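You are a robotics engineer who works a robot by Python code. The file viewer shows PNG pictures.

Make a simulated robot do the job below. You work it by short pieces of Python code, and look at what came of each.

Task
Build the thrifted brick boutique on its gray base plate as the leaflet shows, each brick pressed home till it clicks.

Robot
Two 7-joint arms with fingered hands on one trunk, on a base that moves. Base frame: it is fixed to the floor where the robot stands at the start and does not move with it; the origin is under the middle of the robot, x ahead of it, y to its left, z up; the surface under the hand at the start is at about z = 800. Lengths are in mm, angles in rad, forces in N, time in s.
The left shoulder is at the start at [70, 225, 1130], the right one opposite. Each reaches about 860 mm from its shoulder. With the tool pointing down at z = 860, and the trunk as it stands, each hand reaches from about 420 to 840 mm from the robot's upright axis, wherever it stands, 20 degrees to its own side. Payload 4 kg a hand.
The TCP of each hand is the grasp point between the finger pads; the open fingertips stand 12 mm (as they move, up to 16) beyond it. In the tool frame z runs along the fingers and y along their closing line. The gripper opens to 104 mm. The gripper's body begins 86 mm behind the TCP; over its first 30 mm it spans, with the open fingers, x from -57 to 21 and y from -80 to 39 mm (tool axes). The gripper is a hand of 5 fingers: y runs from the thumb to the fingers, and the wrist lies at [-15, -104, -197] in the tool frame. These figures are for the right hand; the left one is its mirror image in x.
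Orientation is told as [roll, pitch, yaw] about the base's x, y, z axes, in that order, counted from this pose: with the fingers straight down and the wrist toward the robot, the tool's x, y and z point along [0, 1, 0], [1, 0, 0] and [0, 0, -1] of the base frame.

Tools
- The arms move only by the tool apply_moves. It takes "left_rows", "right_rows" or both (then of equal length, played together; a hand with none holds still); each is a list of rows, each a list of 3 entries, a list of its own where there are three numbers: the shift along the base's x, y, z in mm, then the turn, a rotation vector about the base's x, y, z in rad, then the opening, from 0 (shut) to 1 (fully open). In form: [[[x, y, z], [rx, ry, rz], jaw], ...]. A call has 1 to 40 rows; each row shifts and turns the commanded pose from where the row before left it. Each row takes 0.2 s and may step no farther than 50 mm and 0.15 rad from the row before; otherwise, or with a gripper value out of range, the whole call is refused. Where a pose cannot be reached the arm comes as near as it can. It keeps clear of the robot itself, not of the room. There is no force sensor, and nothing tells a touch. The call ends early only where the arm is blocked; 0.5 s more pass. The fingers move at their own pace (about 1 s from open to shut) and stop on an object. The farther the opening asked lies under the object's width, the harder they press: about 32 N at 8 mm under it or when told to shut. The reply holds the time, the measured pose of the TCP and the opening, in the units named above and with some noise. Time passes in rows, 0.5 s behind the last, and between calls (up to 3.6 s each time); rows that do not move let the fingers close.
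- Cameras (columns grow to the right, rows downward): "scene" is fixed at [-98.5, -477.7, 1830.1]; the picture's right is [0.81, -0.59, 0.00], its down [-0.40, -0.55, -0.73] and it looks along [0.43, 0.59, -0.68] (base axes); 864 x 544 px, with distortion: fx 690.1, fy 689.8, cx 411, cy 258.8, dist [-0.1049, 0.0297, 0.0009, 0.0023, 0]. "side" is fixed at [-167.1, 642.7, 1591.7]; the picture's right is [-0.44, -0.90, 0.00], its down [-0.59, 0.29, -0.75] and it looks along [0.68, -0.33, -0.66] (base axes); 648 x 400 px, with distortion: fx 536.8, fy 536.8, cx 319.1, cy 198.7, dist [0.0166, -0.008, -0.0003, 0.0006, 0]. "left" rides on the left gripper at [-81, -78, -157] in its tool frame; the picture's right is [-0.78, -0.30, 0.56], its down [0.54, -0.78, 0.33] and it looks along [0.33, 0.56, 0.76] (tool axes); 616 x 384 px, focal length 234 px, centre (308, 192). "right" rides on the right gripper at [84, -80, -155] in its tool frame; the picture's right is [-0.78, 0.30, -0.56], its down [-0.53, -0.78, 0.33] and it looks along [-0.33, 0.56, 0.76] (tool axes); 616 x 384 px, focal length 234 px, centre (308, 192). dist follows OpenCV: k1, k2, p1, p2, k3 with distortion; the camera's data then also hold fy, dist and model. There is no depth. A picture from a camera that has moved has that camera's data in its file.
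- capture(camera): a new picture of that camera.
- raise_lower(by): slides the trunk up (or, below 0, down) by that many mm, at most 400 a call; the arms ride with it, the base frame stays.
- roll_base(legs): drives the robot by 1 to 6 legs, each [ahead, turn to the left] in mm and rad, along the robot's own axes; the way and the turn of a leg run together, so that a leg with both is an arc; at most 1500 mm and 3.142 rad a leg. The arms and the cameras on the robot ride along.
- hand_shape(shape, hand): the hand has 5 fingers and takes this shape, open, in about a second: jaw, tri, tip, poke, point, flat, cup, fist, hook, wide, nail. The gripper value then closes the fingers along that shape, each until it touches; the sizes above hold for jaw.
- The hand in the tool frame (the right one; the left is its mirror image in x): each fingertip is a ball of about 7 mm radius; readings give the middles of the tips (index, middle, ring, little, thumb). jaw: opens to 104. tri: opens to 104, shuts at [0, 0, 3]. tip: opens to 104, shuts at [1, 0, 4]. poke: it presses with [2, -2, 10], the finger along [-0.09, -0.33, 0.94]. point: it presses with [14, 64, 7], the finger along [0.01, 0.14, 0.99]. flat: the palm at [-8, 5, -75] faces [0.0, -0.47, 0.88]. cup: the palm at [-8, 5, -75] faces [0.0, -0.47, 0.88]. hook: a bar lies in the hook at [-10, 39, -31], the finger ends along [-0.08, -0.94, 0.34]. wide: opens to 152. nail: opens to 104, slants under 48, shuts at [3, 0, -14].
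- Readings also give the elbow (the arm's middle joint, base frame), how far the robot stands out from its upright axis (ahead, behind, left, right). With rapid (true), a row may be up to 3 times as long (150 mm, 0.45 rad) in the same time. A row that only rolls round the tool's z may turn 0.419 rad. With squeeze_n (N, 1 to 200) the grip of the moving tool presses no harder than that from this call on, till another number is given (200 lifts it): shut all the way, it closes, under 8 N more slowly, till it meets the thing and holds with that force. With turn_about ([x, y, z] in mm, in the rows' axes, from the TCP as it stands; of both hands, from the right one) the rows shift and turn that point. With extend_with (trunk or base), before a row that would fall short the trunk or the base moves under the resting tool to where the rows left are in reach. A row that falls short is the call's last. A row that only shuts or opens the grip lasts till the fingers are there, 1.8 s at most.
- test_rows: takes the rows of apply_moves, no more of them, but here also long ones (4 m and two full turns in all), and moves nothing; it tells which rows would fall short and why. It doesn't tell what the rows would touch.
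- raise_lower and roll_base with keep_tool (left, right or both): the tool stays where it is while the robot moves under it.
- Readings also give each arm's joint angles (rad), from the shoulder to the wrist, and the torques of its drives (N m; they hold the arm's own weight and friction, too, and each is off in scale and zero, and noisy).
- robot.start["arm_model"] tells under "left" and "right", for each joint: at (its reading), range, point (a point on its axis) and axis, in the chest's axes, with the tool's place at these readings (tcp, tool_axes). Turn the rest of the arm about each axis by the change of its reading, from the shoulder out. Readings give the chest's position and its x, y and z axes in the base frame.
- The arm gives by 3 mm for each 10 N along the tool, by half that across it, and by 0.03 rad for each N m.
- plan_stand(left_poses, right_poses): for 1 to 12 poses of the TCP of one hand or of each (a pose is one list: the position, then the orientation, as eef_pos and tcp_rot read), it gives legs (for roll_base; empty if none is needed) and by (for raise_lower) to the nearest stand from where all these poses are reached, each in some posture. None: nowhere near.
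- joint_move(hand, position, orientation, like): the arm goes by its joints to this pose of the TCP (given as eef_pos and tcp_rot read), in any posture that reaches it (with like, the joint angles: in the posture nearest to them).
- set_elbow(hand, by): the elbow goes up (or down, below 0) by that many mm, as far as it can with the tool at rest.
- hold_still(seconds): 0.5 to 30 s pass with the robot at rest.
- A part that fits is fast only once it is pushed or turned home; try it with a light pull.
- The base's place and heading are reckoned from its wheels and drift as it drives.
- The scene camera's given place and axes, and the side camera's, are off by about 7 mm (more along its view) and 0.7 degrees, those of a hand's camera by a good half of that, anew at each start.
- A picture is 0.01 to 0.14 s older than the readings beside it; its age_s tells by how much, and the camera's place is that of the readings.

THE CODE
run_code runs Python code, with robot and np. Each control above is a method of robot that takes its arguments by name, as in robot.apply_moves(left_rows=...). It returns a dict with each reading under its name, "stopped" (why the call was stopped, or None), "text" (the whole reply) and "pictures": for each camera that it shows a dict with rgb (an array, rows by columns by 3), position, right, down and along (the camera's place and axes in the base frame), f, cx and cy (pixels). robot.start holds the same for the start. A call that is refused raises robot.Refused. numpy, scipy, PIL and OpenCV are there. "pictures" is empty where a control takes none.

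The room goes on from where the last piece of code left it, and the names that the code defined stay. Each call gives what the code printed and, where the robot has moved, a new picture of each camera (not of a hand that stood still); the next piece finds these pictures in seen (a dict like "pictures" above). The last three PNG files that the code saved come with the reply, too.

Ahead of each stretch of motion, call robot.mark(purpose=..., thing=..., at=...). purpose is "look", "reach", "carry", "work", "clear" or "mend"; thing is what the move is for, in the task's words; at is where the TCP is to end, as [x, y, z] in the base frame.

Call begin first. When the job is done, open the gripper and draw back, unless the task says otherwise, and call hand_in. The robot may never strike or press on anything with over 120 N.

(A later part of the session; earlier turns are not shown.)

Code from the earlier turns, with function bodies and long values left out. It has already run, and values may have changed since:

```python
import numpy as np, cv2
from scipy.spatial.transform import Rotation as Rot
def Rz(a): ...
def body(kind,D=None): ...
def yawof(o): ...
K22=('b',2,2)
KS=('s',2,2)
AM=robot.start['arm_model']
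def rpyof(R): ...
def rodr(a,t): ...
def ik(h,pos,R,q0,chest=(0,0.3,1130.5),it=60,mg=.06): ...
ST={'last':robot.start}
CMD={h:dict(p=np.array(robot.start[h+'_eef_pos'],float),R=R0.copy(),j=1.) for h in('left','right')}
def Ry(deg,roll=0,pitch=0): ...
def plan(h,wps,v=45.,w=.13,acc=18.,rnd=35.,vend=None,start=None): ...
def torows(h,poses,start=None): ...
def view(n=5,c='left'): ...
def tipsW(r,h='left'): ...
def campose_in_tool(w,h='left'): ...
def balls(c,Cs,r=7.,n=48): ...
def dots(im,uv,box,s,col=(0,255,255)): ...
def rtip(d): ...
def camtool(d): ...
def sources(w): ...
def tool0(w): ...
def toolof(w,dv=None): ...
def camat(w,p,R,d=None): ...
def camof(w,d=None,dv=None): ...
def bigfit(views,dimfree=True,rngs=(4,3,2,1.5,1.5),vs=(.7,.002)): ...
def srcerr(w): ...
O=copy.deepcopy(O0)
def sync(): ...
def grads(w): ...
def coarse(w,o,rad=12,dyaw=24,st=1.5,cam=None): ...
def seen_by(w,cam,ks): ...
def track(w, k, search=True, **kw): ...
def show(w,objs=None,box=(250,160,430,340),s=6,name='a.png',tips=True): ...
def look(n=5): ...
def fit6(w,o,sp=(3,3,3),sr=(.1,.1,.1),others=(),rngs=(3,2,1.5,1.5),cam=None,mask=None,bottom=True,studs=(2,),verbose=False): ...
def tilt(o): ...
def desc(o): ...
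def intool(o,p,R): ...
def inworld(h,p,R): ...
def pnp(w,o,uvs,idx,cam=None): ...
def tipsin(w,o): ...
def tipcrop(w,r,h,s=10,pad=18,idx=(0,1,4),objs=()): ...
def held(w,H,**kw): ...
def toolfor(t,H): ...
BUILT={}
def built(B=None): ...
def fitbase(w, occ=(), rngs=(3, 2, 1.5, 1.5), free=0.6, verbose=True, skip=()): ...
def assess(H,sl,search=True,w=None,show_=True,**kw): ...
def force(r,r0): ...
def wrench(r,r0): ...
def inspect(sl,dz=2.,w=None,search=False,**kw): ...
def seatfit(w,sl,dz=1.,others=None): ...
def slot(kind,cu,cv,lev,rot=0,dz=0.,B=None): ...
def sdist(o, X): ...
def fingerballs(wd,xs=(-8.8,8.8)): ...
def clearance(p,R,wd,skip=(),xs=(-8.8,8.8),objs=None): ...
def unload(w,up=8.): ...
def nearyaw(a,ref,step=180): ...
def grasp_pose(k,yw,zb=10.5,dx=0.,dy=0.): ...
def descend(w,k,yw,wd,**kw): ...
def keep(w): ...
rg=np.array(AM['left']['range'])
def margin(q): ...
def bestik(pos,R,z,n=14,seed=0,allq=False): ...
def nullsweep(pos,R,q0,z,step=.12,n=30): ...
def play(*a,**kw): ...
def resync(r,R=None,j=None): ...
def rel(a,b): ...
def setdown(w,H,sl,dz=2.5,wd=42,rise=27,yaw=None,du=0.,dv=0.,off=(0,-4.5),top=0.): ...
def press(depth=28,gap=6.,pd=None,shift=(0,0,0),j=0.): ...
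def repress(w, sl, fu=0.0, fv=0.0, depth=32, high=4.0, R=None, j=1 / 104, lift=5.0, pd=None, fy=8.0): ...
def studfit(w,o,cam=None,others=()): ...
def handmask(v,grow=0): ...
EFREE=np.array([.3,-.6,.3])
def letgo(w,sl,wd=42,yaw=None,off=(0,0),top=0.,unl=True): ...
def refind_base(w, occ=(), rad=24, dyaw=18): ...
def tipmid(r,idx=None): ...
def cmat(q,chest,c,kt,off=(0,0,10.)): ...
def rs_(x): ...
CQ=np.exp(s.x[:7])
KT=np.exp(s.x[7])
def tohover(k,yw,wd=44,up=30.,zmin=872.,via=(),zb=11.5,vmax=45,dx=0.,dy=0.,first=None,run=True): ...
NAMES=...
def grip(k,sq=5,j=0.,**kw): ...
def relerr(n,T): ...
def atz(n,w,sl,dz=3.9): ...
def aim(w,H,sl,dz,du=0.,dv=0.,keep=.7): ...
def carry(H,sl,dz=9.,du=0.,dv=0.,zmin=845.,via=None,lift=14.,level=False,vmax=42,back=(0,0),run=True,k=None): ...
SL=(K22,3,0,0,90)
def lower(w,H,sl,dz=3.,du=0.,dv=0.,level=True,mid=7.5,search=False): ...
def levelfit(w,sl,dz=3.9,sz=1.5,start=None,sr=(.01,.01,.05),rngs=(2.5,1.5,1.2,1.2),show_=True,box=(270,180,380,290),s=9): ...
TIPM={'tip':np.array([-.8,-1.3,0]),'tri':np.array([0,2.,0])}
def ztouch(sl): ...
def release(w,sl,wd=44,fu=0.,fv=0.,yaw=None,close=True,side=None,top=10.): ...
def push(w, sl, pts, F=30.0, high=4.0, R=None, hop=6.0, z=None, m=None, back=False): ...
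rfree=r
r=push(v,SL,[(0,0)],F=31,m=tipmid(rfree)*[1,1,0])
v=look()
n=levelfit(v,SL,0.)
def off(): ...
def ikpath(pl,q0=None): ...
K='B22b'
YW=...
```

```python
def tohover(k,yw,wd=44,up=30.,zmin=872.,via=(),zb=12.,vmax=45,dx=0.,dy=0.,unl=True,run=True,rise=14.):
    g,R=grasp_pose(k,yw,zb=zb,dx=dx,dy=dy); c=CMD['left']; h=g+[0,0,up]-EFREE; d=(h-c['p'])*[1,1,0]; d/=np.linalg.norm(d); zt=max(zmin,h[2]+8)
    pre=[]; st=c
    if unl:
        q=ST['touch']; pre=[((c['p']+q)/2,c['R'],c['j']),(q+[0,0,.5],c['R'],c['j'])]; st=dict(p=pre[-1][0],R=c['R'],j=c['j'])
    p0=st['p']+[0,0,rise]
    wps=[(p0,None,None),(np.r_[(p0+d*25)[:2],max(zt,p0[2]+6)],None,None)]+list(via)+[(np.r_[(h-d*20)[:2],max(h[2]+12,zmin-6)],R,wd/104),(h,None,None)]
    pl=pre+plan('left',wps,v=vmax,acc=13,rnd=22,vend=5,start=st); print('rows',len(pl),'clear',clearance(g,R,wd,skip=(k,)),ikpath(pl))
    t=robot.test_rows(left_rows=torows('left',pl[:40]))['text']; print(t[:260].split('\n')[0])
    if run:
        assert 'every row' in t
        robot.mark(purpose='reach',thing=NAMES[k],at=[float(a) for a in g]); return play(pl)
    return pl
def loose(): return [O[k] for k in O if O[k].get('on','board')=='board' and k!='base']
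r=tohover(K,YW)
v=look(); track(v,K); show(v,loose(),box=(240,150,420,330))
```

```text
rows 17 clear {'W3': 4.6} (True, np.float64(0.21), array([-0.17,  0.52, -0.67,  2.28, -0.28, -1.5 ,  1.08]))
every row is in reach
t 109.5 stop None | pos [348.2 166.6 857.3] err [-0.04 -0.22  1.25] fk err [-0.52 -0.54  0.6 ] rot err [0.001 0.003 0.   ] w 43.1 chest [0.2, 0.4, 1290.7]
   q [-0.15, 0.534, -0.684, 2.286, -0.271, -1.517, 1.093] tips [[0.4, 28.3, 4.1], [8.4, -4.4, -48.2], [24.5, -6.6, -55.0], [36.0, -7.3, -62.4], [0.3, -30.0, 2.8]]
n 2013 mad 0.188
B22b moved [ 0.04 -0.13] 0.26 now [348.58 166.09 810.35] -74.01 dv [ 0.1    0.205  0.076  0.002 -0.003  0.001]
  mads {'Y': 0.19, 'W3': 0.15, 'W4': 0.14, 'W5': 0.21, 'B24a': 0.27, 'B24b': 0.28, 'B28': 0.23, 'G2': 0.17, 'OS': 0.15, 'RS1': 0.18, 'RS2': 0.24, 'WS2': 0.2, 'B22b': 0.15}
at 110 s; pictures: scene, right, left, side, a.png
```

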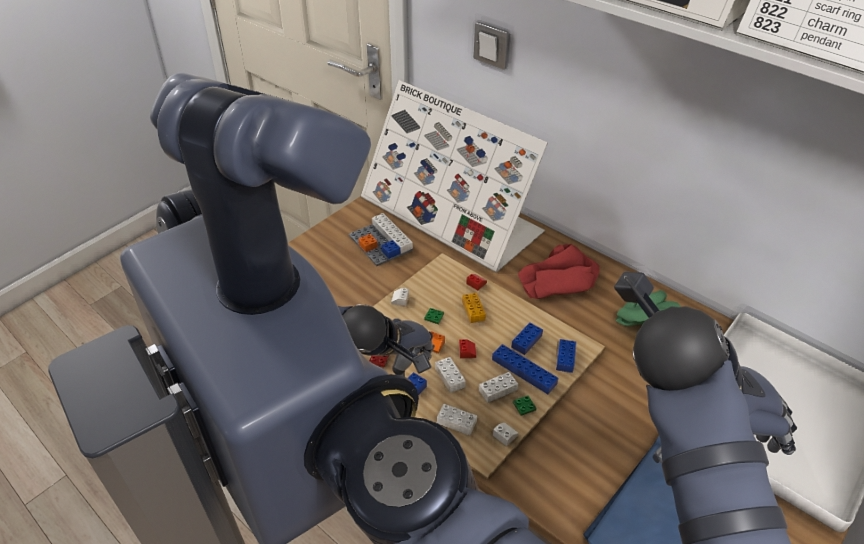

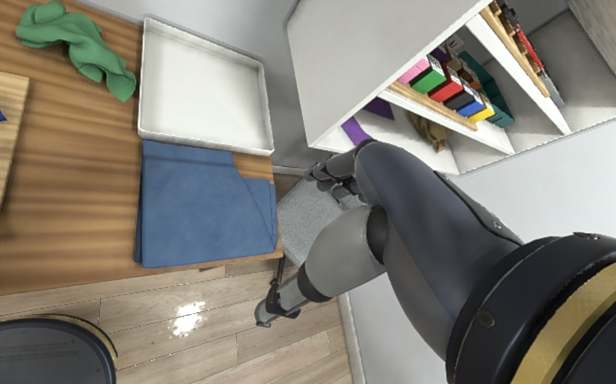

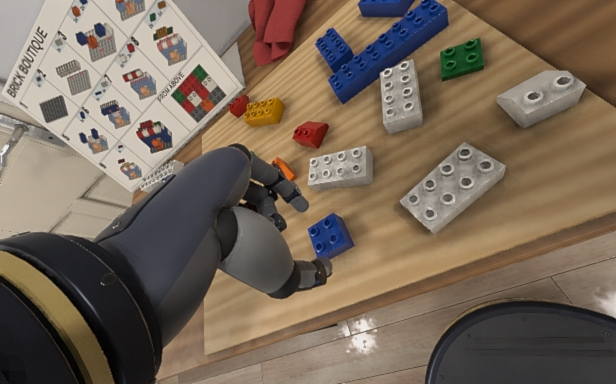

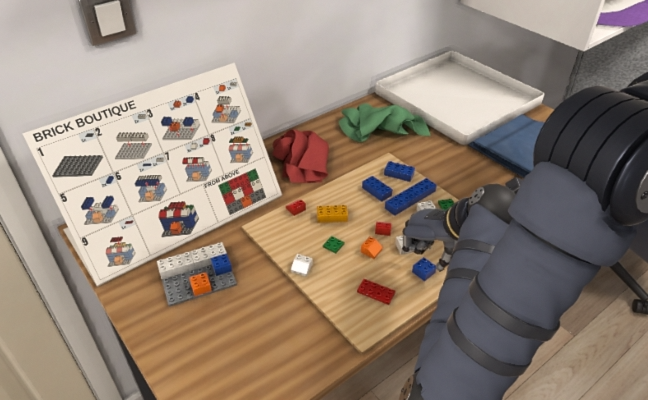

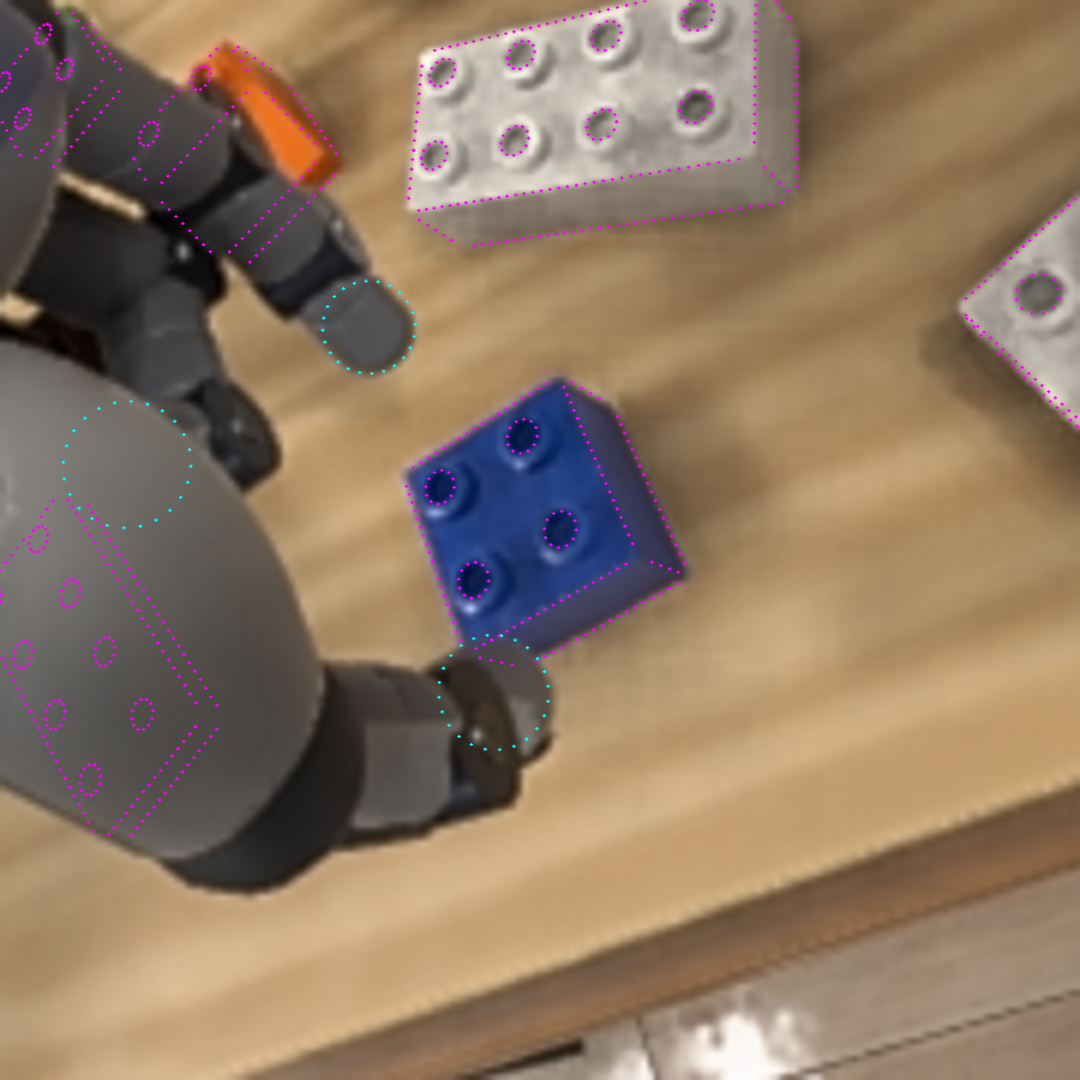

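```python
r=descend(v,K,YW,44,zb=11.5)
v=look(); p0=O[K]['p'].copy(); track(v,K,rad=4.5,dyaw=9); tp=np.array(tipsin(v,O[K])); print(tp)
assert np.linalg.norm(O[K]['p']-p0)<1.5 and np.abs(tp[[0,2],0]).max()<2 and abs(tp[0,1]+tp[2,1])<4
v,n,H=grip(K)
```

```text
clear {'W3': 4.5}
t 110.6 stop None | pos [347.4 164.9 824.6] err [-1.53 -1.54 -1.  ] fk err [ 0.2  -1.4   0.79] rot err [0.001 0.004 0.001] w 43.1 chest [0.2, 0.4, 1290.7]
   q [-0.171, 0.525, -0.693, 2.196, -0.3, -1.422, 1.126] tips [[0.4, 28.3, 4.1], [8.4, -4.4, -48.2], [24.5, -6.6, -55.0], [36.0, -7.3, -62.4], [0.3, -30.0, 2.8]]
n 1973 mad 0.179
B22b moved [-0.1  -0.07] 0.1 now [348.48 166.02 810.35] -73.91 dv [ 0.498  1.118  0.3    0.003 -0.002  0.002]
  mads {'Y': 0.14, 'W3': 0.15, 'W4': 0.16, 'W5': 0.17, 'B24a': 0.26, 'B28': 0.19, 'G2': 0.18, 'RP': 0.27, 'RS1': 0.14, 'RS2': 0.28, 'WS2': 0.21, 'B22b': 0.19}
[[  0.1  28.4  11.2]
 [ -7.9  -4.1  63.6]
 [  0.  -29.9  12.6]]
t 111.9 stop None | pos [348.2 165.4 826.5] err [-0.73 -1.04  0.9 ] fk err [-0.02 -0.44  0.92] rot err [0.001 0.003 0.001] w 14.8 chest [0.2, 0.4, 1290.7]
   q [-0.171, 0.527, -0.693, 2.197, -0.3, -1.424, 1.126] tips [[0.8, 15.1, 5.1], [7.5, -4.9, -47.0], [24.5, -6.6, -55.0], [36.0, -7.3, -62.4], [0.4, -20.6, 4.8]]
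held p [346.56 164.64 809.3 ] yaw -75.42 tilt [ 0.25 -0.37] sd [0.31 0.35 0.55 0.57 0.39 0.39] mad 0.06 n 111
   in tool [-0.96 -3.54 17.62] tips in brick [[-2.1, 18.6, 12.5], [-7.8, -1.3, 64.7], [-0.8, -17.0, 12.9]]
at 112 s; pictures: scene, left, side, a.png
```

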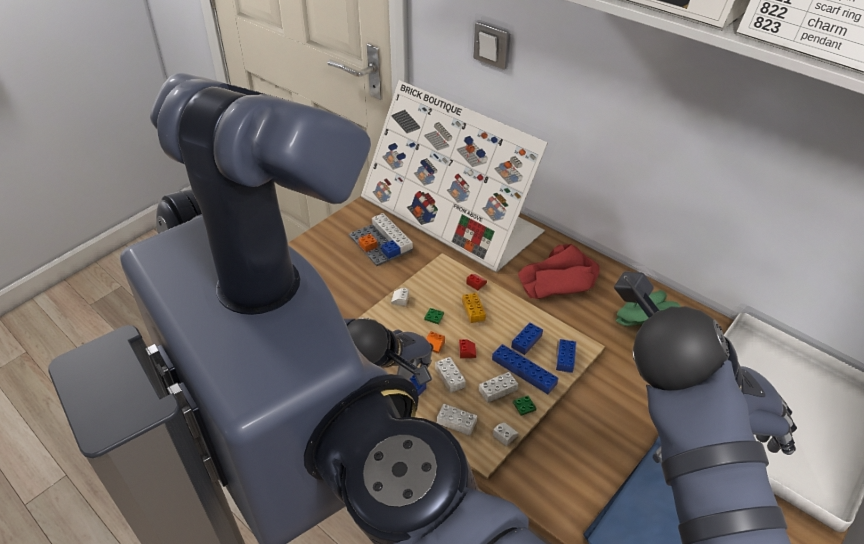

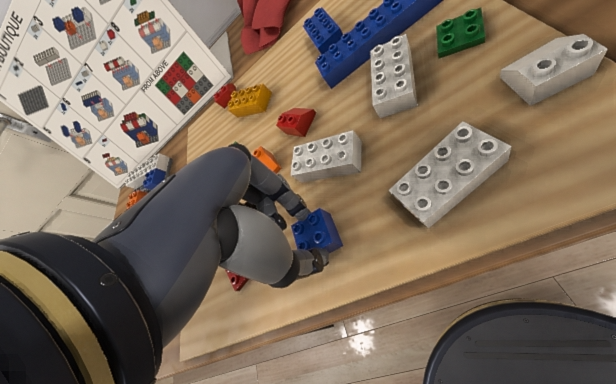

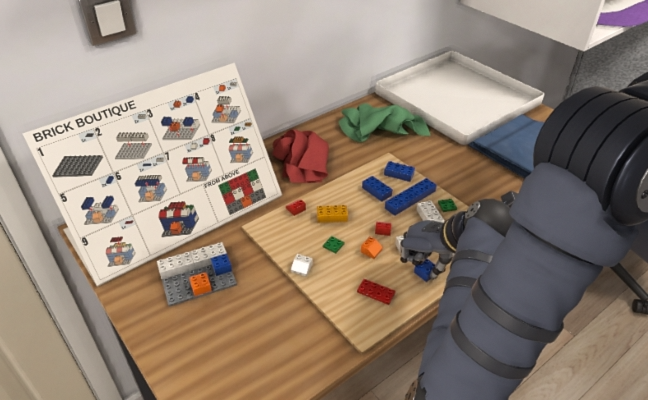

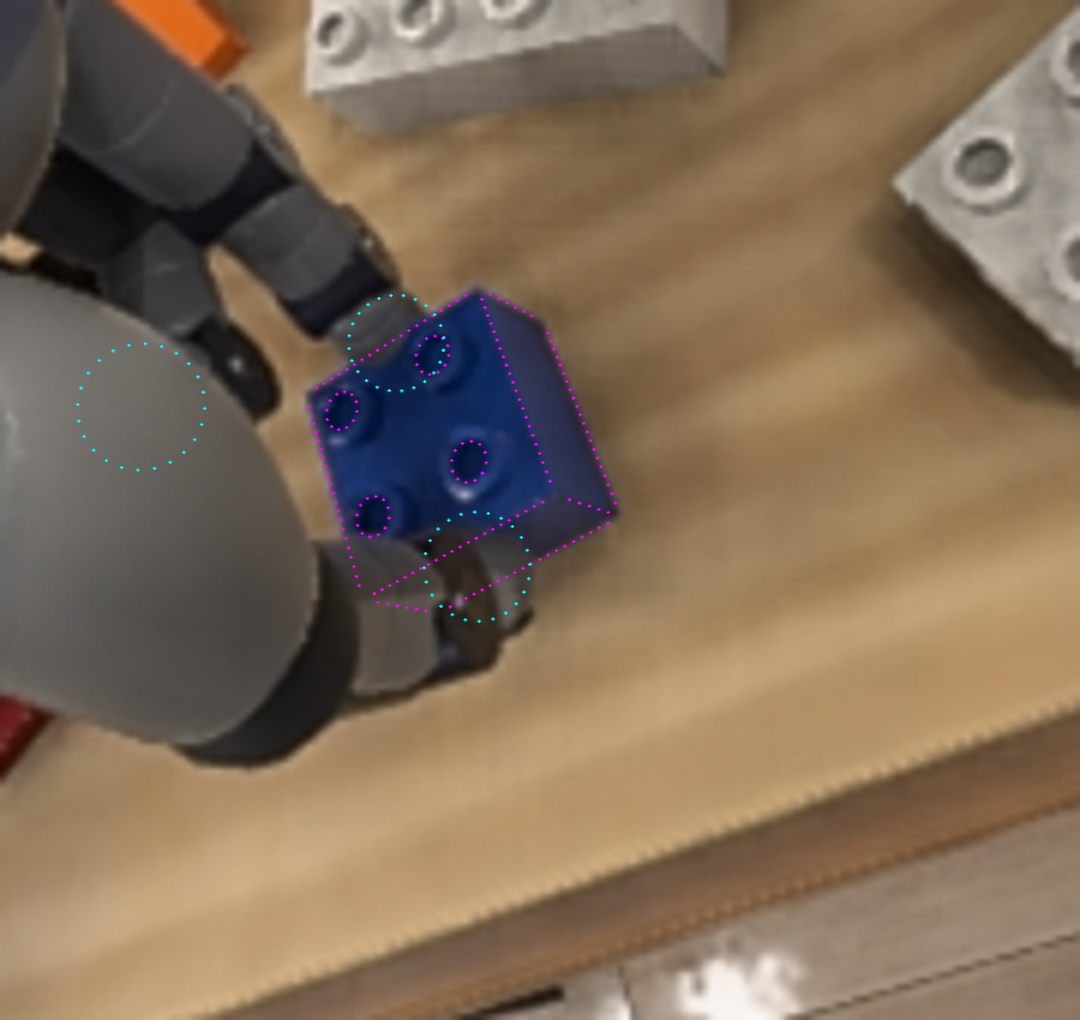

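```python
def calib(w,k,n,h):
    # the brick still stands on the board: use that to find the depth bias of the free fit
    O[k].update(p=np.r_[n['p'][:2],O[k]['p'][2]],R=Rz(np.radians(yawof(n)))); track(w,k,search=False)
    p,R=toolof(w); ht=intool(O[k],p,R); hf=intool(fit6(w,inworld(h,p,R),sp=(3,3,2)),p,R); ST['bias']=ht['p']-hf['p']; print('in tool',ht['p'].round(2),'bias',ST['bias'].round(2)); return ht
def assess(H,sl,search=True,w=None,show_=True,sr=(.1,.1,.1),**kw):
    w=w or look(); p,R=toolof(w); b=ST.get('bias',np.zeros(3)); o=inworld(dict(H,p=H['p']-b),p,R)
    if search: o=coarse(w,o,rad=4.5,dyaw=9)
    fitbase(w,[o]); p,R=toolof(w)
    n=fit6(w,o,sp=(3,3,2),sr=sr,others=built(),**kw)
    if show_: show(w,[n,O['base']]+built(),box=(240,160,420,330),s=6)
    n['p']=n['p']+R@b; h=intool(n,p,R); print('held',desc(n)); print('   in tool',h['p'].round(2),'tips in brick',tipsin(w,n))
    relerr(n,slot(*sl)); print('   tool err',(p-CMD['left']['p']).round(2),Rot.from_matrix(R@CMD['left']['R'].T).as_rotvec().round(4))
    return w,n,h
H=calib(v,K,n,H)
SL=(K22,-3,0,0,90)
r=carry(H,SL,dz=10,dv=-3.,level=True,back=(0,-5),zmin=847); rfree=r
v,n,H=assess(H,SL)
```

```text
n 1954 mad 0.181
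B22b moved [-1.32 -1.09] 0.17 now [345.24 163.55 810.35] -75.25 dv [-0.279  0.649  0.091  0.002 -0.002  0.002]
  mads {'Y': 0.16, 'W3': 0.15, 'W4': 0.15, 'W5': 0.18, 'B24a': 0.24, 'B28': 0.22, 'G2': 0.16, 'RP': 0.29, 'OS': 0.08, 'RS1': 0.18, 'RS2': 0.3, 'WS2': 0.21, 'B22b': 0.18}
in tool [-1.4  -4.23 16.36] bias [-0.53 -0.81 -1.47]
rows 18 yaw [ 0.   0.  88.1] every row is in reach
left fingertips at the last pose, as now bent (base frame): [[532.0, 621.0, 829.0], [523.0, 602.0, 881.0], [506.0, 600.0, 889.0], [495.0, 599.0, 896.0], [531.0, 585.0, 830.0]]
t 115.9 stop None | pos [531.8 607.  832.7] err [ 0.37  0.29 -1.14] fk err [-0.65  0.05 -0.25] rot err [-0.005 -0.001  0.002] w 15.0 chest [-0.3, 0.5, 1288.9]
   q [0.494, 0.611, -0.086, 0.988, -0.051, -1.363, 1.358] tips [[-1.4, 14.4, 5.1], [8.0, -2.3, -56.4], [24.9, -4.9, -63.6], [35.3, -7.2, -68.7], [-0.4, -21.3, 2.2]]
base moved [-0.01  0.15] -0.14 dv [ 0.008 -0.104  0.948 -0.001  0.003  0.   ] mads {'base': (163, 0.26), 'W1': (224, 0.27), 'W2': (218, 0.26), 'O22': (133, 0.21), 'B22a': (86, 0.55)}
held p [533.28 601.48 819.05] yaw -1.51 tilt [-1.71 -1.44] sd [0.39 0.42 0.7  0.62 0.49 0.48] mad 0.23 n 114
   in tool [-2.52 -5.38 15.09] tips in brick [[-0.7, 19.5, 10.5], [-8.6, 1.3, 71.8], [-1.9, -16.2, 12.5]]
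   off slot, plate axes (u,v,z) [ 0.51 -2.78 11.27] turn [ 1.47 -1.69  1.71]
   tool err [-0.48  0.29  0.28] [-0.005  0.001  0.001]
at 116 s; pictures: scene, left, side, a.png
```

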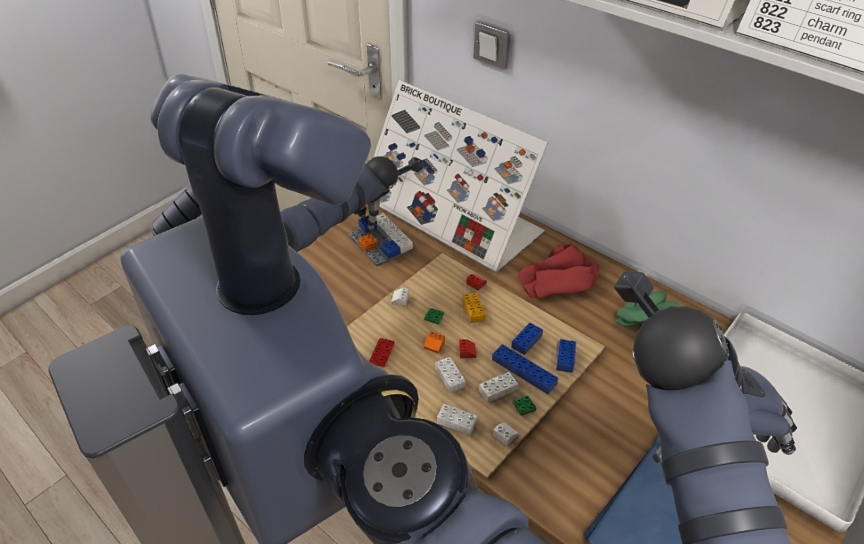

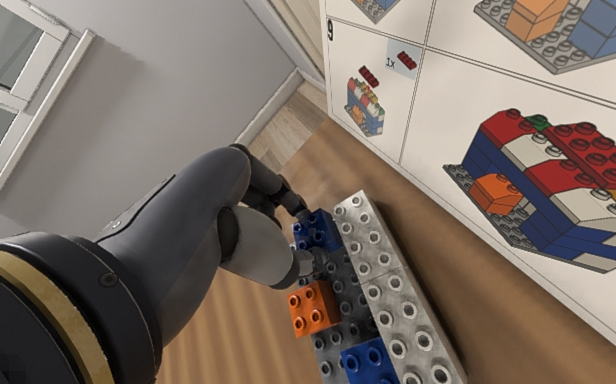

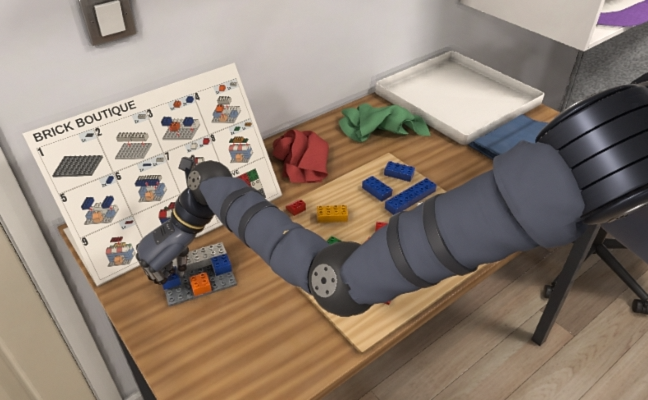

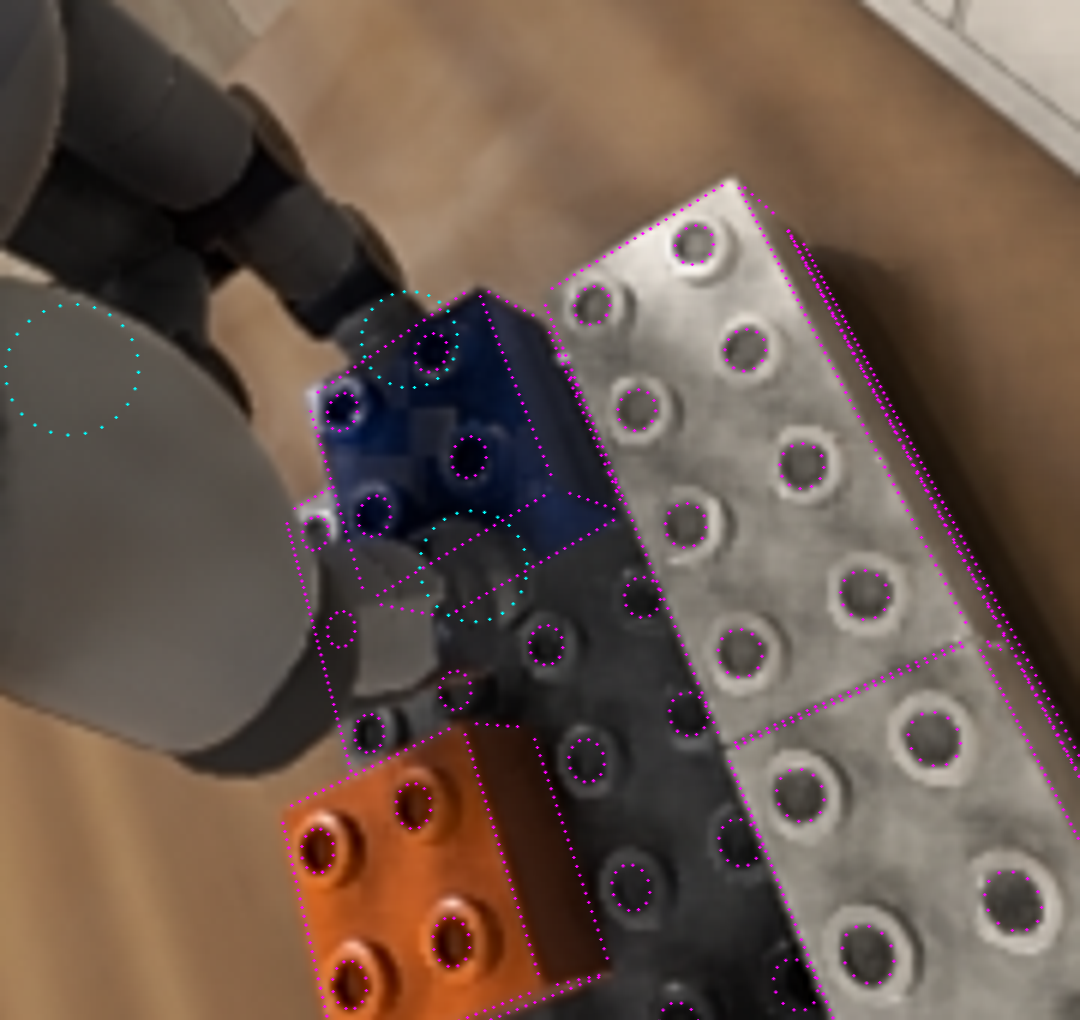

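```python
def inhand(w,H,sl,sz=.25,sr=.008,show_=True):
    p,R=toolof(w); o=inworld(H,p,R); fitbase(w,[o]); p,R=toolof(w); o=inworld(H,p,R)
    n=fit6(w,o,sp=(1.5,1.5,sz),sr=(sr,sr,.03),others=built(),rngs=(2,1.5,1.2)); h=intool(n,p,R); print('held',desc(n),'in tool',h['p'].round(2)); relerr(n,slot(*sl))
    if show_: show(w,[n,O['base']]+built(),box=(240,160,420,330),s=6)
    return n,h
def lower(w,H,sl,dz=3.,du=0.,dv=0.,level=True,mid=7.5,rest=3.6):
    g,Rg=aim(w,H,sl,dz,du=du,dv=dv,keep=1.); c=CMD['left']; j=c['j']
    if level:
        R2=Ry(np.degrees(rpyof(Rg))[2]); g=g+Rg@H['p']-R2@H['p']; Rg=R2
    ps=plan('left',[(g+[0,0,mid-dz],Rg,j),(g,Rg,j)],v=5,acc=4,rnd=1.5,vend=2.5)
    r=play(ps); print('force',force(r,rfree).round(1))
    w=look(); fitbase(w,[slot(*sl,dz=rest)]); n=levelfit(w,sl,rest); h=intool(n,*toolof(w)); print('in tool',h['p'].round(2)); return w,n,h
HT=dict(kind=K22,p=np.array([-1.4,-4.23,16.36]),R=Ry(15.73).T@Rz(np.radians(-75.25)))
n,H=inhand(v,HT,SL)
v,n,H2=lower(v,H,SL,dz=2.8,dv=-.2)
```

```text
base moved [-0.01  0.07] -0.0 dv [ 0.006 -0.049  0.96  -0.     0.003  0.   ] mads {'base': (162, 0.25), 'W1': (225, 0.27), 'W2': (218, 0.27), 'O22': (133, 0.2), 'B22a': (86, 0.54)}
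held p [532.25 602.95 817.75] yaw -3.32 tilt [-0.57  0.02] sd [0.18 0.2  0.24 0.37 0.34 0.41] mad 0.22 n 114 in tool [-1.45 -3.98 16.4 ]
   off slot, plate axes (u,v,z) [-0.84 -3.88  9.97] turn [-0.03 -0.57 -0.07]
t 116.8 stop None | pos [534.9 604.4 827.5] err [-0.15 -1.27  0.83] fk err [-1.21  0.33  0.09] rot err [-0.003 -0.001  0.   ] w 15.0 chest [-0.5, 0.5, 1288.9]
   q [0.511, 0.599, -0.094, 0.948, -0.063, -1.339, 1.365] tips [[-1.4, 14.4, 5.1], [8.0, -2.3, -56.4], [24.9, -4.9, -63.6], [35.3, -7.2, -68.7], [-0.4, -21.3, 2.2]]
force [-0.1  0.4  0.2]
base moved [ 0.01 -0.25] -0.07 dv [-0.005  0.172  0.704 -0.001  0.003  0.   ] mads {'base': (129, 0.24), 'W1': (216, 0.26), 'W2': (221, 0.24), 'O22': (127, 0.26), 'B22a': (85, 0.59)}
level fit p [535.71 602.33 810.69] yaw -3.46 tilt [-0.28 -0.13] sd [0.48 0.43 0.77 0.45 0.46 0.44] mad 0.20 n 82
   off slot, plate axes (u,v,z) [-0.66 -0.48  2.92] turn [ 0.13 -0.28 -0.15]
   if it rests at 3.6 : [-0.34 -0.13  3.6 ]
in tool [-1.13 -3.56 17.07]
at 117 s; pictures: scene, left, side, a.png
```

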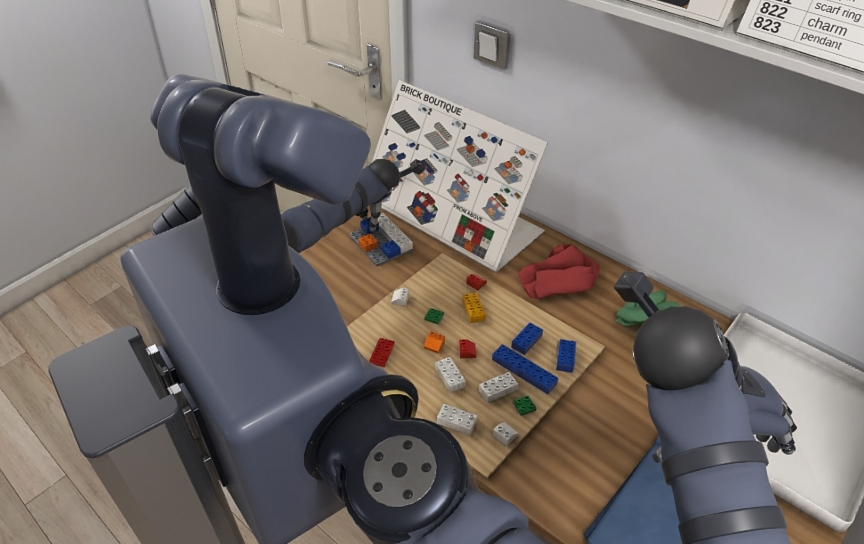

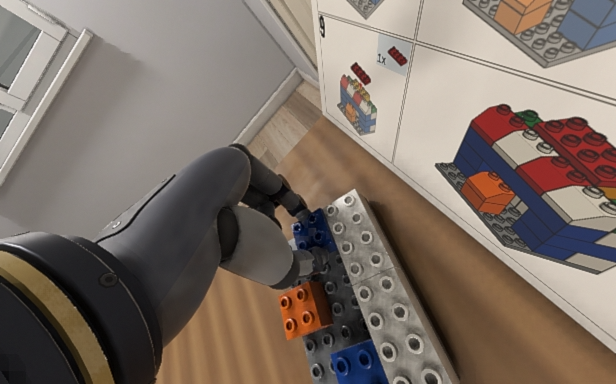

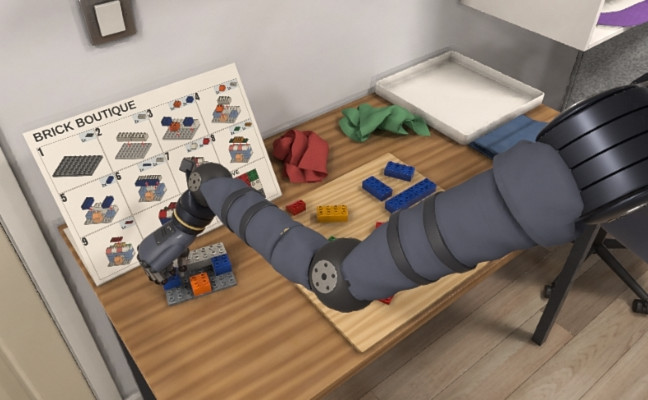

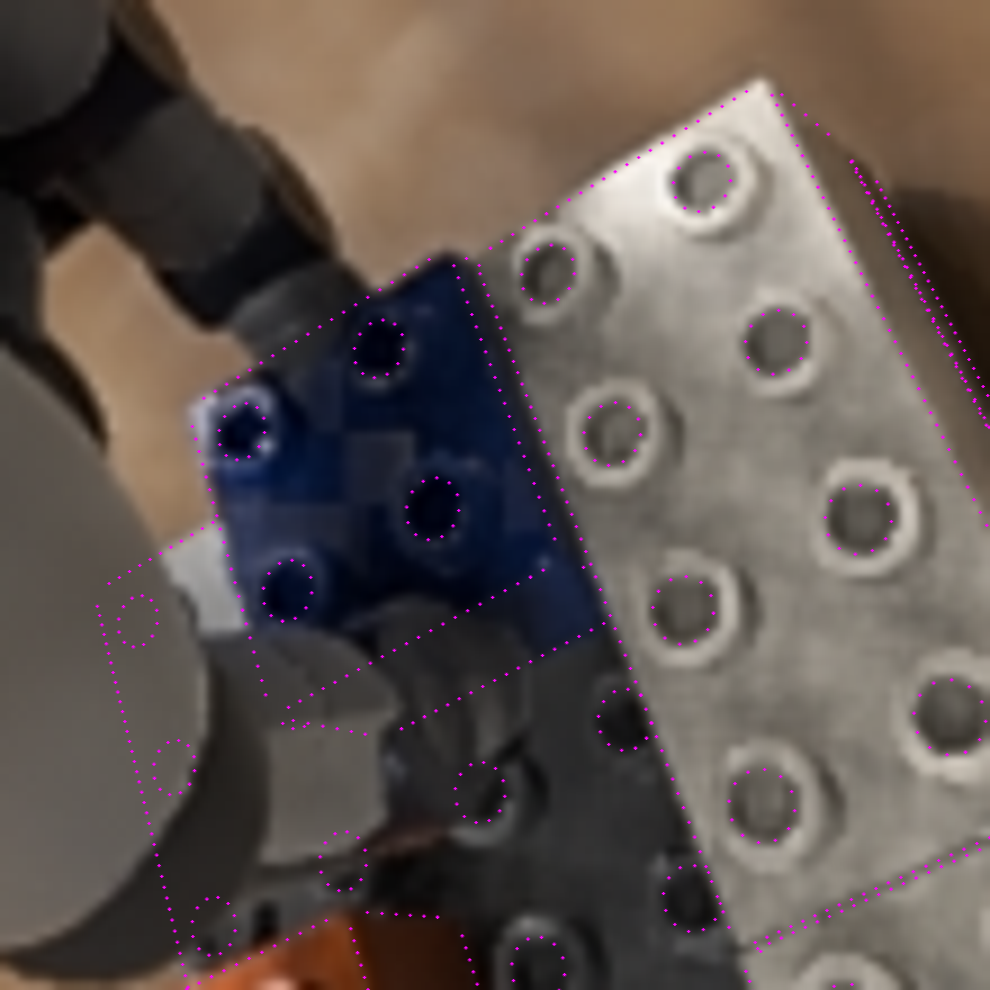

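```python
r=release(v,SL,44,side=-2.5); rfree=r
v=look(); fitbase(v,[slot(*SL,dz=3.6)]); n=levelfit(v,SL,3.6); e=atz(n,v,SL,3.6)
assert np.abs(e[:2]).max()<1.0 and n['mad']<.35
r=push(v,SL,[(0,0)],F=31,m=tipmid(rfree)*[1,1,0])
v=look(); fitbase(v,[slot(*SL)]); n=levelfit(v,SL,0.); seatfit(v,SL); print(tipsin(v,n))
```

```text
t 121.0 stop None | pos [533.9 602.2 851.2] err [-1.78 -0.56  0.01] fk err [-0.85 -0.39 -0.61] rot err [ 0.001 -0.001  0.002] w 0.1 chest [-0.4, 0.5, 1288.8]
   q [0.494, 0.632, -0.105, 1.045, -0.023, -1.405, 1.342] tips [[-1.2, 4.1, 4.0], [8.6, -4.3, -48.5], [25.8, -6.8, -55.2], [37.0, -9.1, -61.4], [0.6, -7.0, 4.5]]
base moved [-0.67 -0.35] 0.2 dv [ 0.468  0.244  0.15  -0.001  0.004  0.   ] mads {'base': (191, 0.18), 'W1': (247, 0.27), 'W2': (189, 0.18), 'O22': (124, 0.2), 'B22a': (107, 0.48)}
level fit p [536.9  601.24 811.73] yaw -2.71 tilt [-0.13  0.24] sd [0.39 0.41 0.93 0.47 0.54 0.55] mad 0.10 n 95
   off slot, plate axes (u,v,z) [-0.02  1.59  3.95] turn [-0.24 -0.13  0.42]
   if it rests at 3.6 : [-0.18  1.43  3.6 ]
   if it rests at 3.6 : [-0.18  1.43  3.6 ]
Traceback (most recent call last):
  File "code102", line 3, in <module>
    assert np.abs(e[:2]).max()<1.0 and n['mad']<.35
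           ^^^^^^^^^^^^^^^^^^^^^^^^^^^^^^^^^^^^^^^^
AssertionError
at 121 s; pictures: scene, left, side, a.png
```

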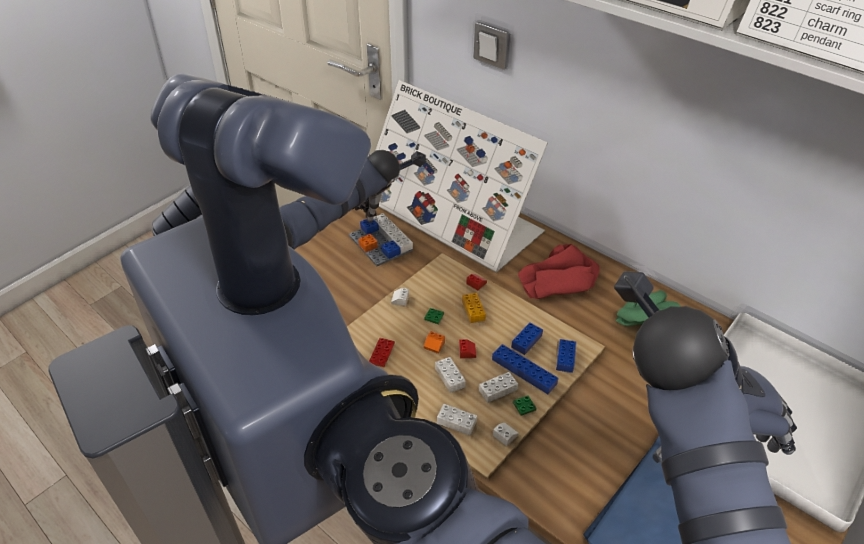

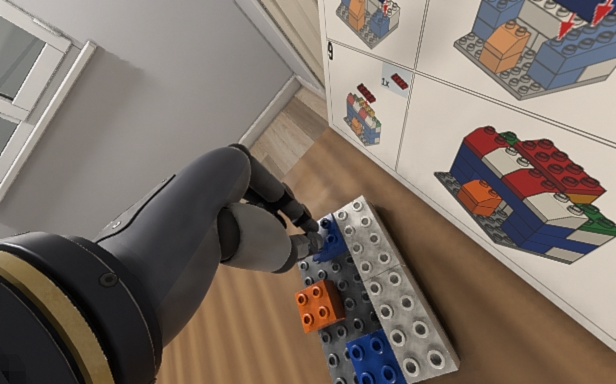

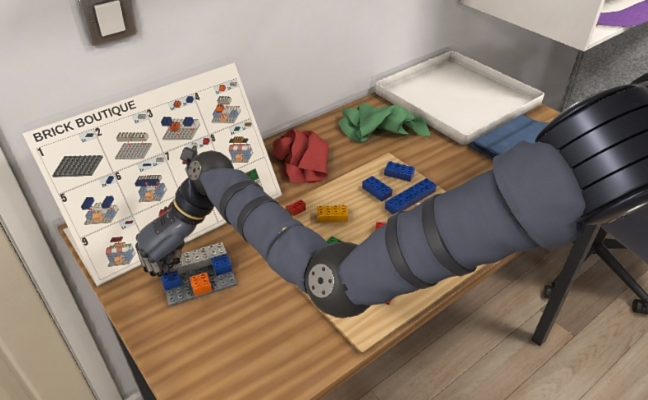

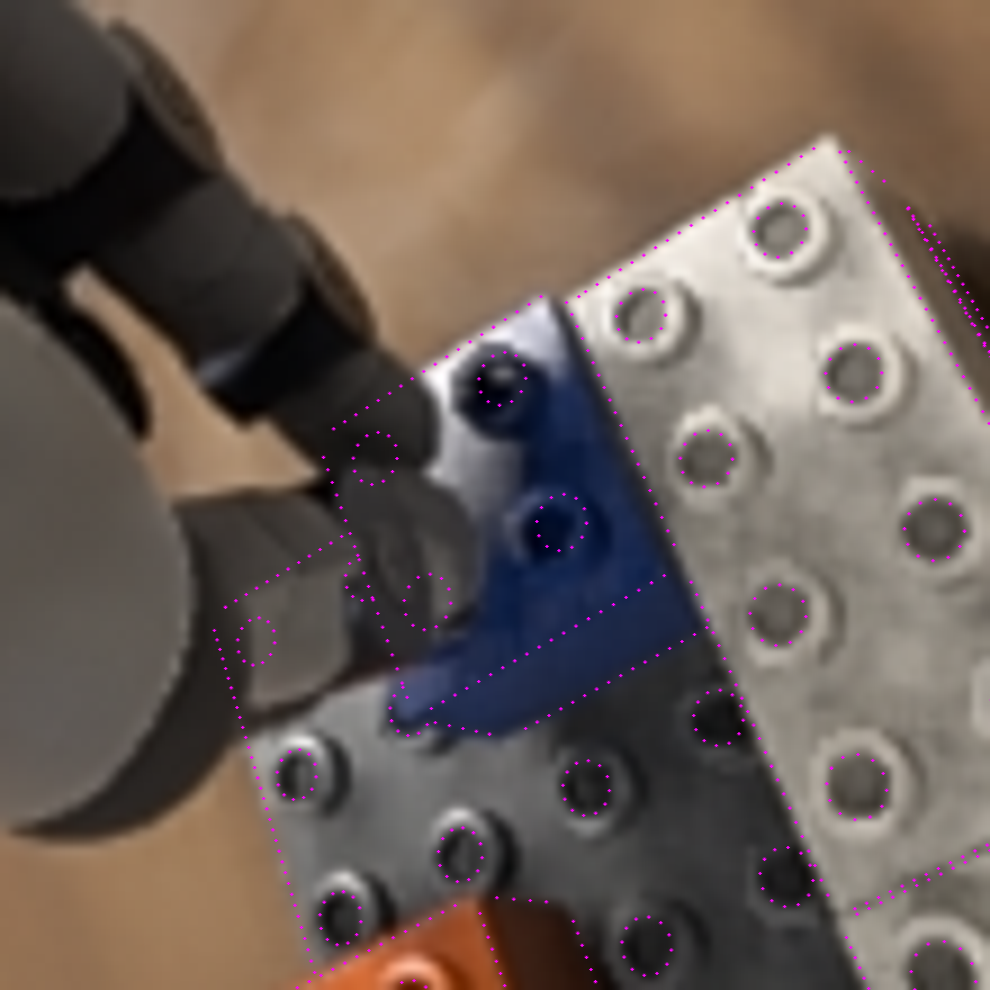

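```python
sf=studfit(v,slot(*SL,dz=3.6),others=built()); print(sf)
assert len(sf) and np.abs(np.mean(list(sf.values()),0)).max()<.9
r=push(v,SL,[(0,0)],F=31,m=tipmid(rfree)*[1,1,0])
v=look(); fitbase(v,[slot(*SL)]); n=levelfit(v,SL,0.); seatfit(v,SL); print(tipsin(v,n),studfit(v,slot(*SL),others=built()))
```

```text
{(1, -1): [-0.13, 0.21], (1, 1): [-0.05, 0.19]}
t 122.3 stop None | pos [535.  599.2 839.6] err [ 4.45 -2.13 19.49] fk err [ 2.77 -3.02 17.14] rot err [ 0.006 -0.02   0.001] w 0.1 chest [-3.1, -4.4, 1292.1]
   q [0.49, 0.616, -0.105, 1.0, -0.038, -1.346, 1.361] tips [[-1.2, 4.1, 4.0], [9.3, -3.0, -57.8], [25.6, -5.8, -64.6], [36.8, -6.4, -69.5], [0.3, -5.1, 2.0]]
force [ 0.7 -3.6 30.8] rows 5
base moved [ 0.05 -0.71] -0.04 dv [-0.034  0.49   1.46   0.     0.004 -0.   ] mads {'base': (179, 0.24), 'W1': (248, 0.28), 'W2': (210, 0.2), 'O22': (130, 0.2), 'B22a': (104, 0.54)}
level fit p [535.81 600.62 807.83] yaw -3.92 tilt [-0.24  0.05] sd [0.4  0.38 0.86 0.43 0.52 0.53] mad 0.10 n 83
   off slot, plate axes (u,v,z) [-0.05  0.42  0.05] turn [-0.05 -0.24 -0.75]
   if it rests at 0.0 : [-0.07  0.39  0.  ]
   seat dz -0.29 tilt [-0.9  0.7] mad 0.15 | level: dz -0.37 mad 0.30 n 85
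[[0.2, 3.4, 28.5], [-11.3, -4.5, 90.0], [-1.2, -5.9, 30.4]] {(1, -1): [0.34, -0.04]}
at 122 s; pictures: scene, right, left, side, a.png
```

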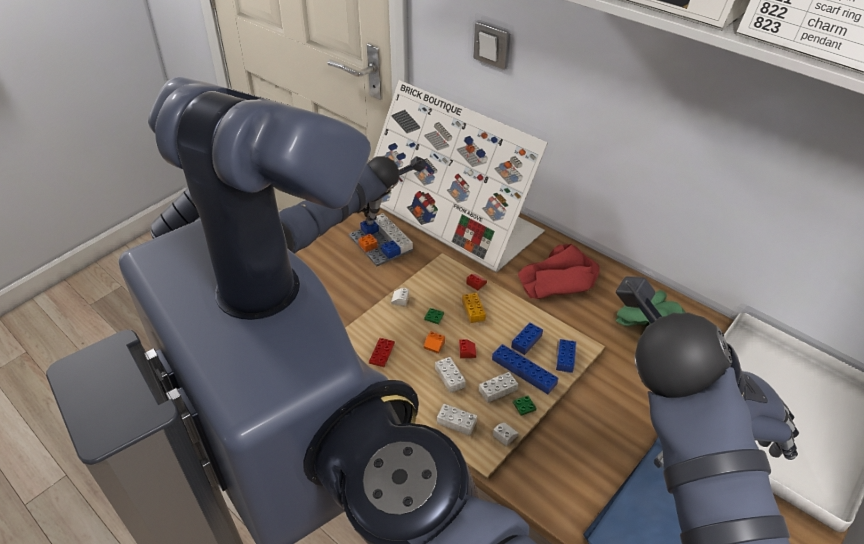

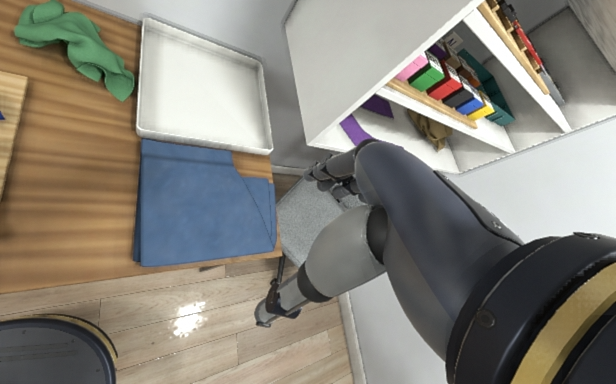

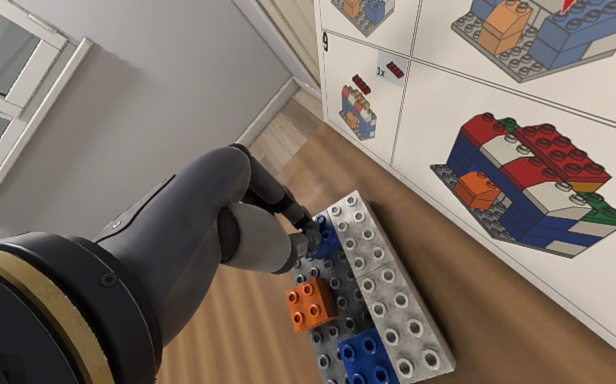

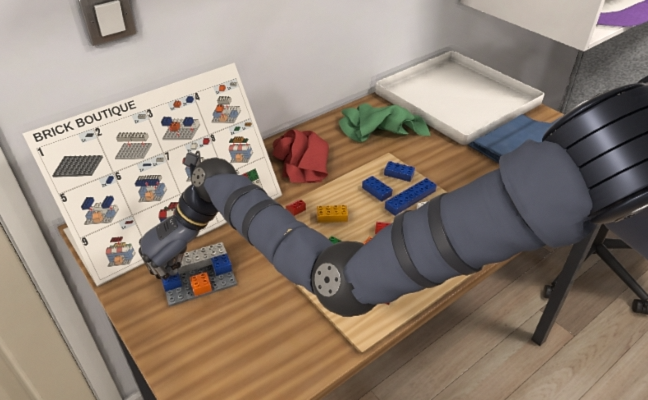

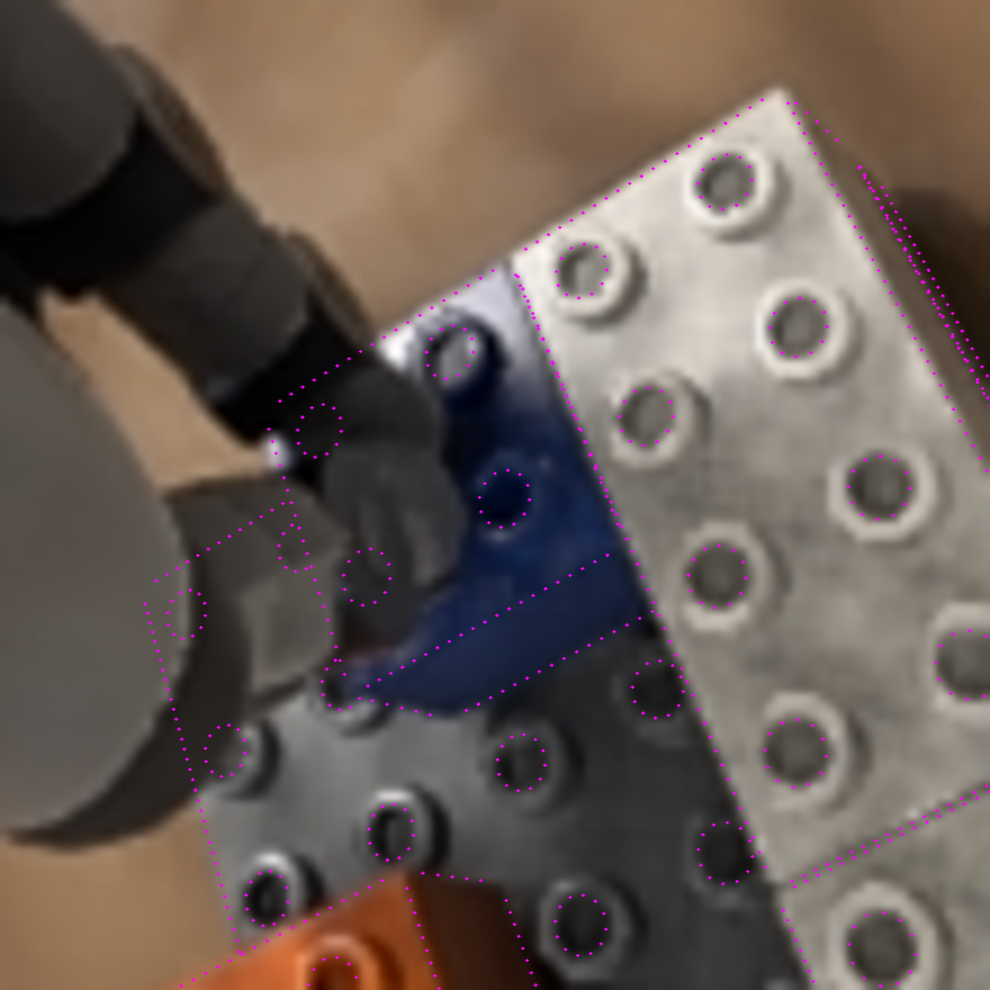

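```python
BUILT[K]=SL; O[K]['on']='plate'
print(rg.round(2).tolist()); print(np.array(AM['left']['point']).round(0).tolist(),AM['left']['tcp'])
def Rg_(yw,ty=0,tx=0): return Ry(yw)@Rot.from_rotvec([0,np.radians(ty),0]).as_matrix()@Rot.from_rotvec([np.radians(tx),0,0]).as_matrix()
g=O['OS']['p']+[0,0,15]; print(yawof(O['OS']))
for z in (1290,1360,1430):
    for ty in (-25,0,25):
        m,q=bestik(g,Rg_(118,ty),z,n=10); print('pick118',z,ty,round(m,2),None if q is None else q.round(2))
t=slot(KS,0,-2,1)['p']+[0,0,18]
for z in (1050,1130,1210,1290):
    for ty in (-25,0,25):
        m,q=bestik(t,Rg_(-93,ty),z,n=10); print('place-93',z,ty,round(m,2),None if q is None else q.round(2))
```

```text
[[-1.15, 2.97], [-0.4, 2.57], [-2.57, 2.57], [0.03, 2.51], [-2.86, 2.86], [-2.01, 2.01], [-3.0, 3.0]]
[[70.0, 155.0, 0.0], [70.0, 225.0, 0.0], [60.0, 315.0, -40.0], [50.0, 532.0, -120.0], [114.0, 540.0, -43.0], [243.0, 517.0, 122.0], [276.0, 517.0, 78.0]] [347.6, 501.4, -74.9]
-62.008330916671774
pick118 1290 -25 0.35 [ 1.3   0.36 -2.2   1.65  1.13 -1.66 -2.55]
pick118 1290 0 0.34 [ 1.25  0.48 -1.96  1.5  -1.81  1.67  0.07]
pick118 1290 25 -1 None
pick118 1360 -25 0.39 [ 1.1   0.32 -2.13  1.43 -2.16  1.61  0.52]
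pick118 1360 0 0.36 [ 1.03  0.42 -1.83  1.28 -2.    1.65 -0.03]
pick118 1360 25 0.15 [ 1.25  0.19 -2.42  0.87 -1.13  1.45 -0.62]
pick118 1430 -25 0.43 [ 0.95  0.22 -2.14  1.13 -2.21  1.48  0.45]
pick118 1430 0 0.43 [ 1.03  0.24 -2.13  0.99 -1.79  1.38 -0.07]
pick118 1430 25 0.2 [ 0.74 -0.1   0.08  0.23 -0.48 -1.67  2.09]
place-93 1050 -25 -1 None
place-93 1050 0 0.24 [ 1.79  1.   -2.23  0.57  2.59 -1.77 -2.12]
place-93 1050 25 0.37 [ 0.74  1.26 -0.43  1.07  1.96 -1.63 -2.04]
place-93 1130 -25 -1 None
place-93 1130 0 0.31 [ 1.52  0.97 -2.03  0.47  2.54 -1.7  -2.2 ]
place-93 1130 25 0.47 [ 0.58  1.19 -0.39  1.01  1.94 -1.53 -2.17]
place-93 1210 -25 -1 None
place-93 1210 0 -1 None
place-93 1210 25 0.53 [ 0.53  1.07 -0.38  0.86  1.88 -1.48 -2.32]
place-93 1290 -25 -1 None
place-93 1290 0 -1 None
place-93 1290 25 0.47 [ 0.6   0.87 -0.27  0.54  1.66 -1.5  -2.54]
at 122 s; pictures: none, as the robot has not moved
```

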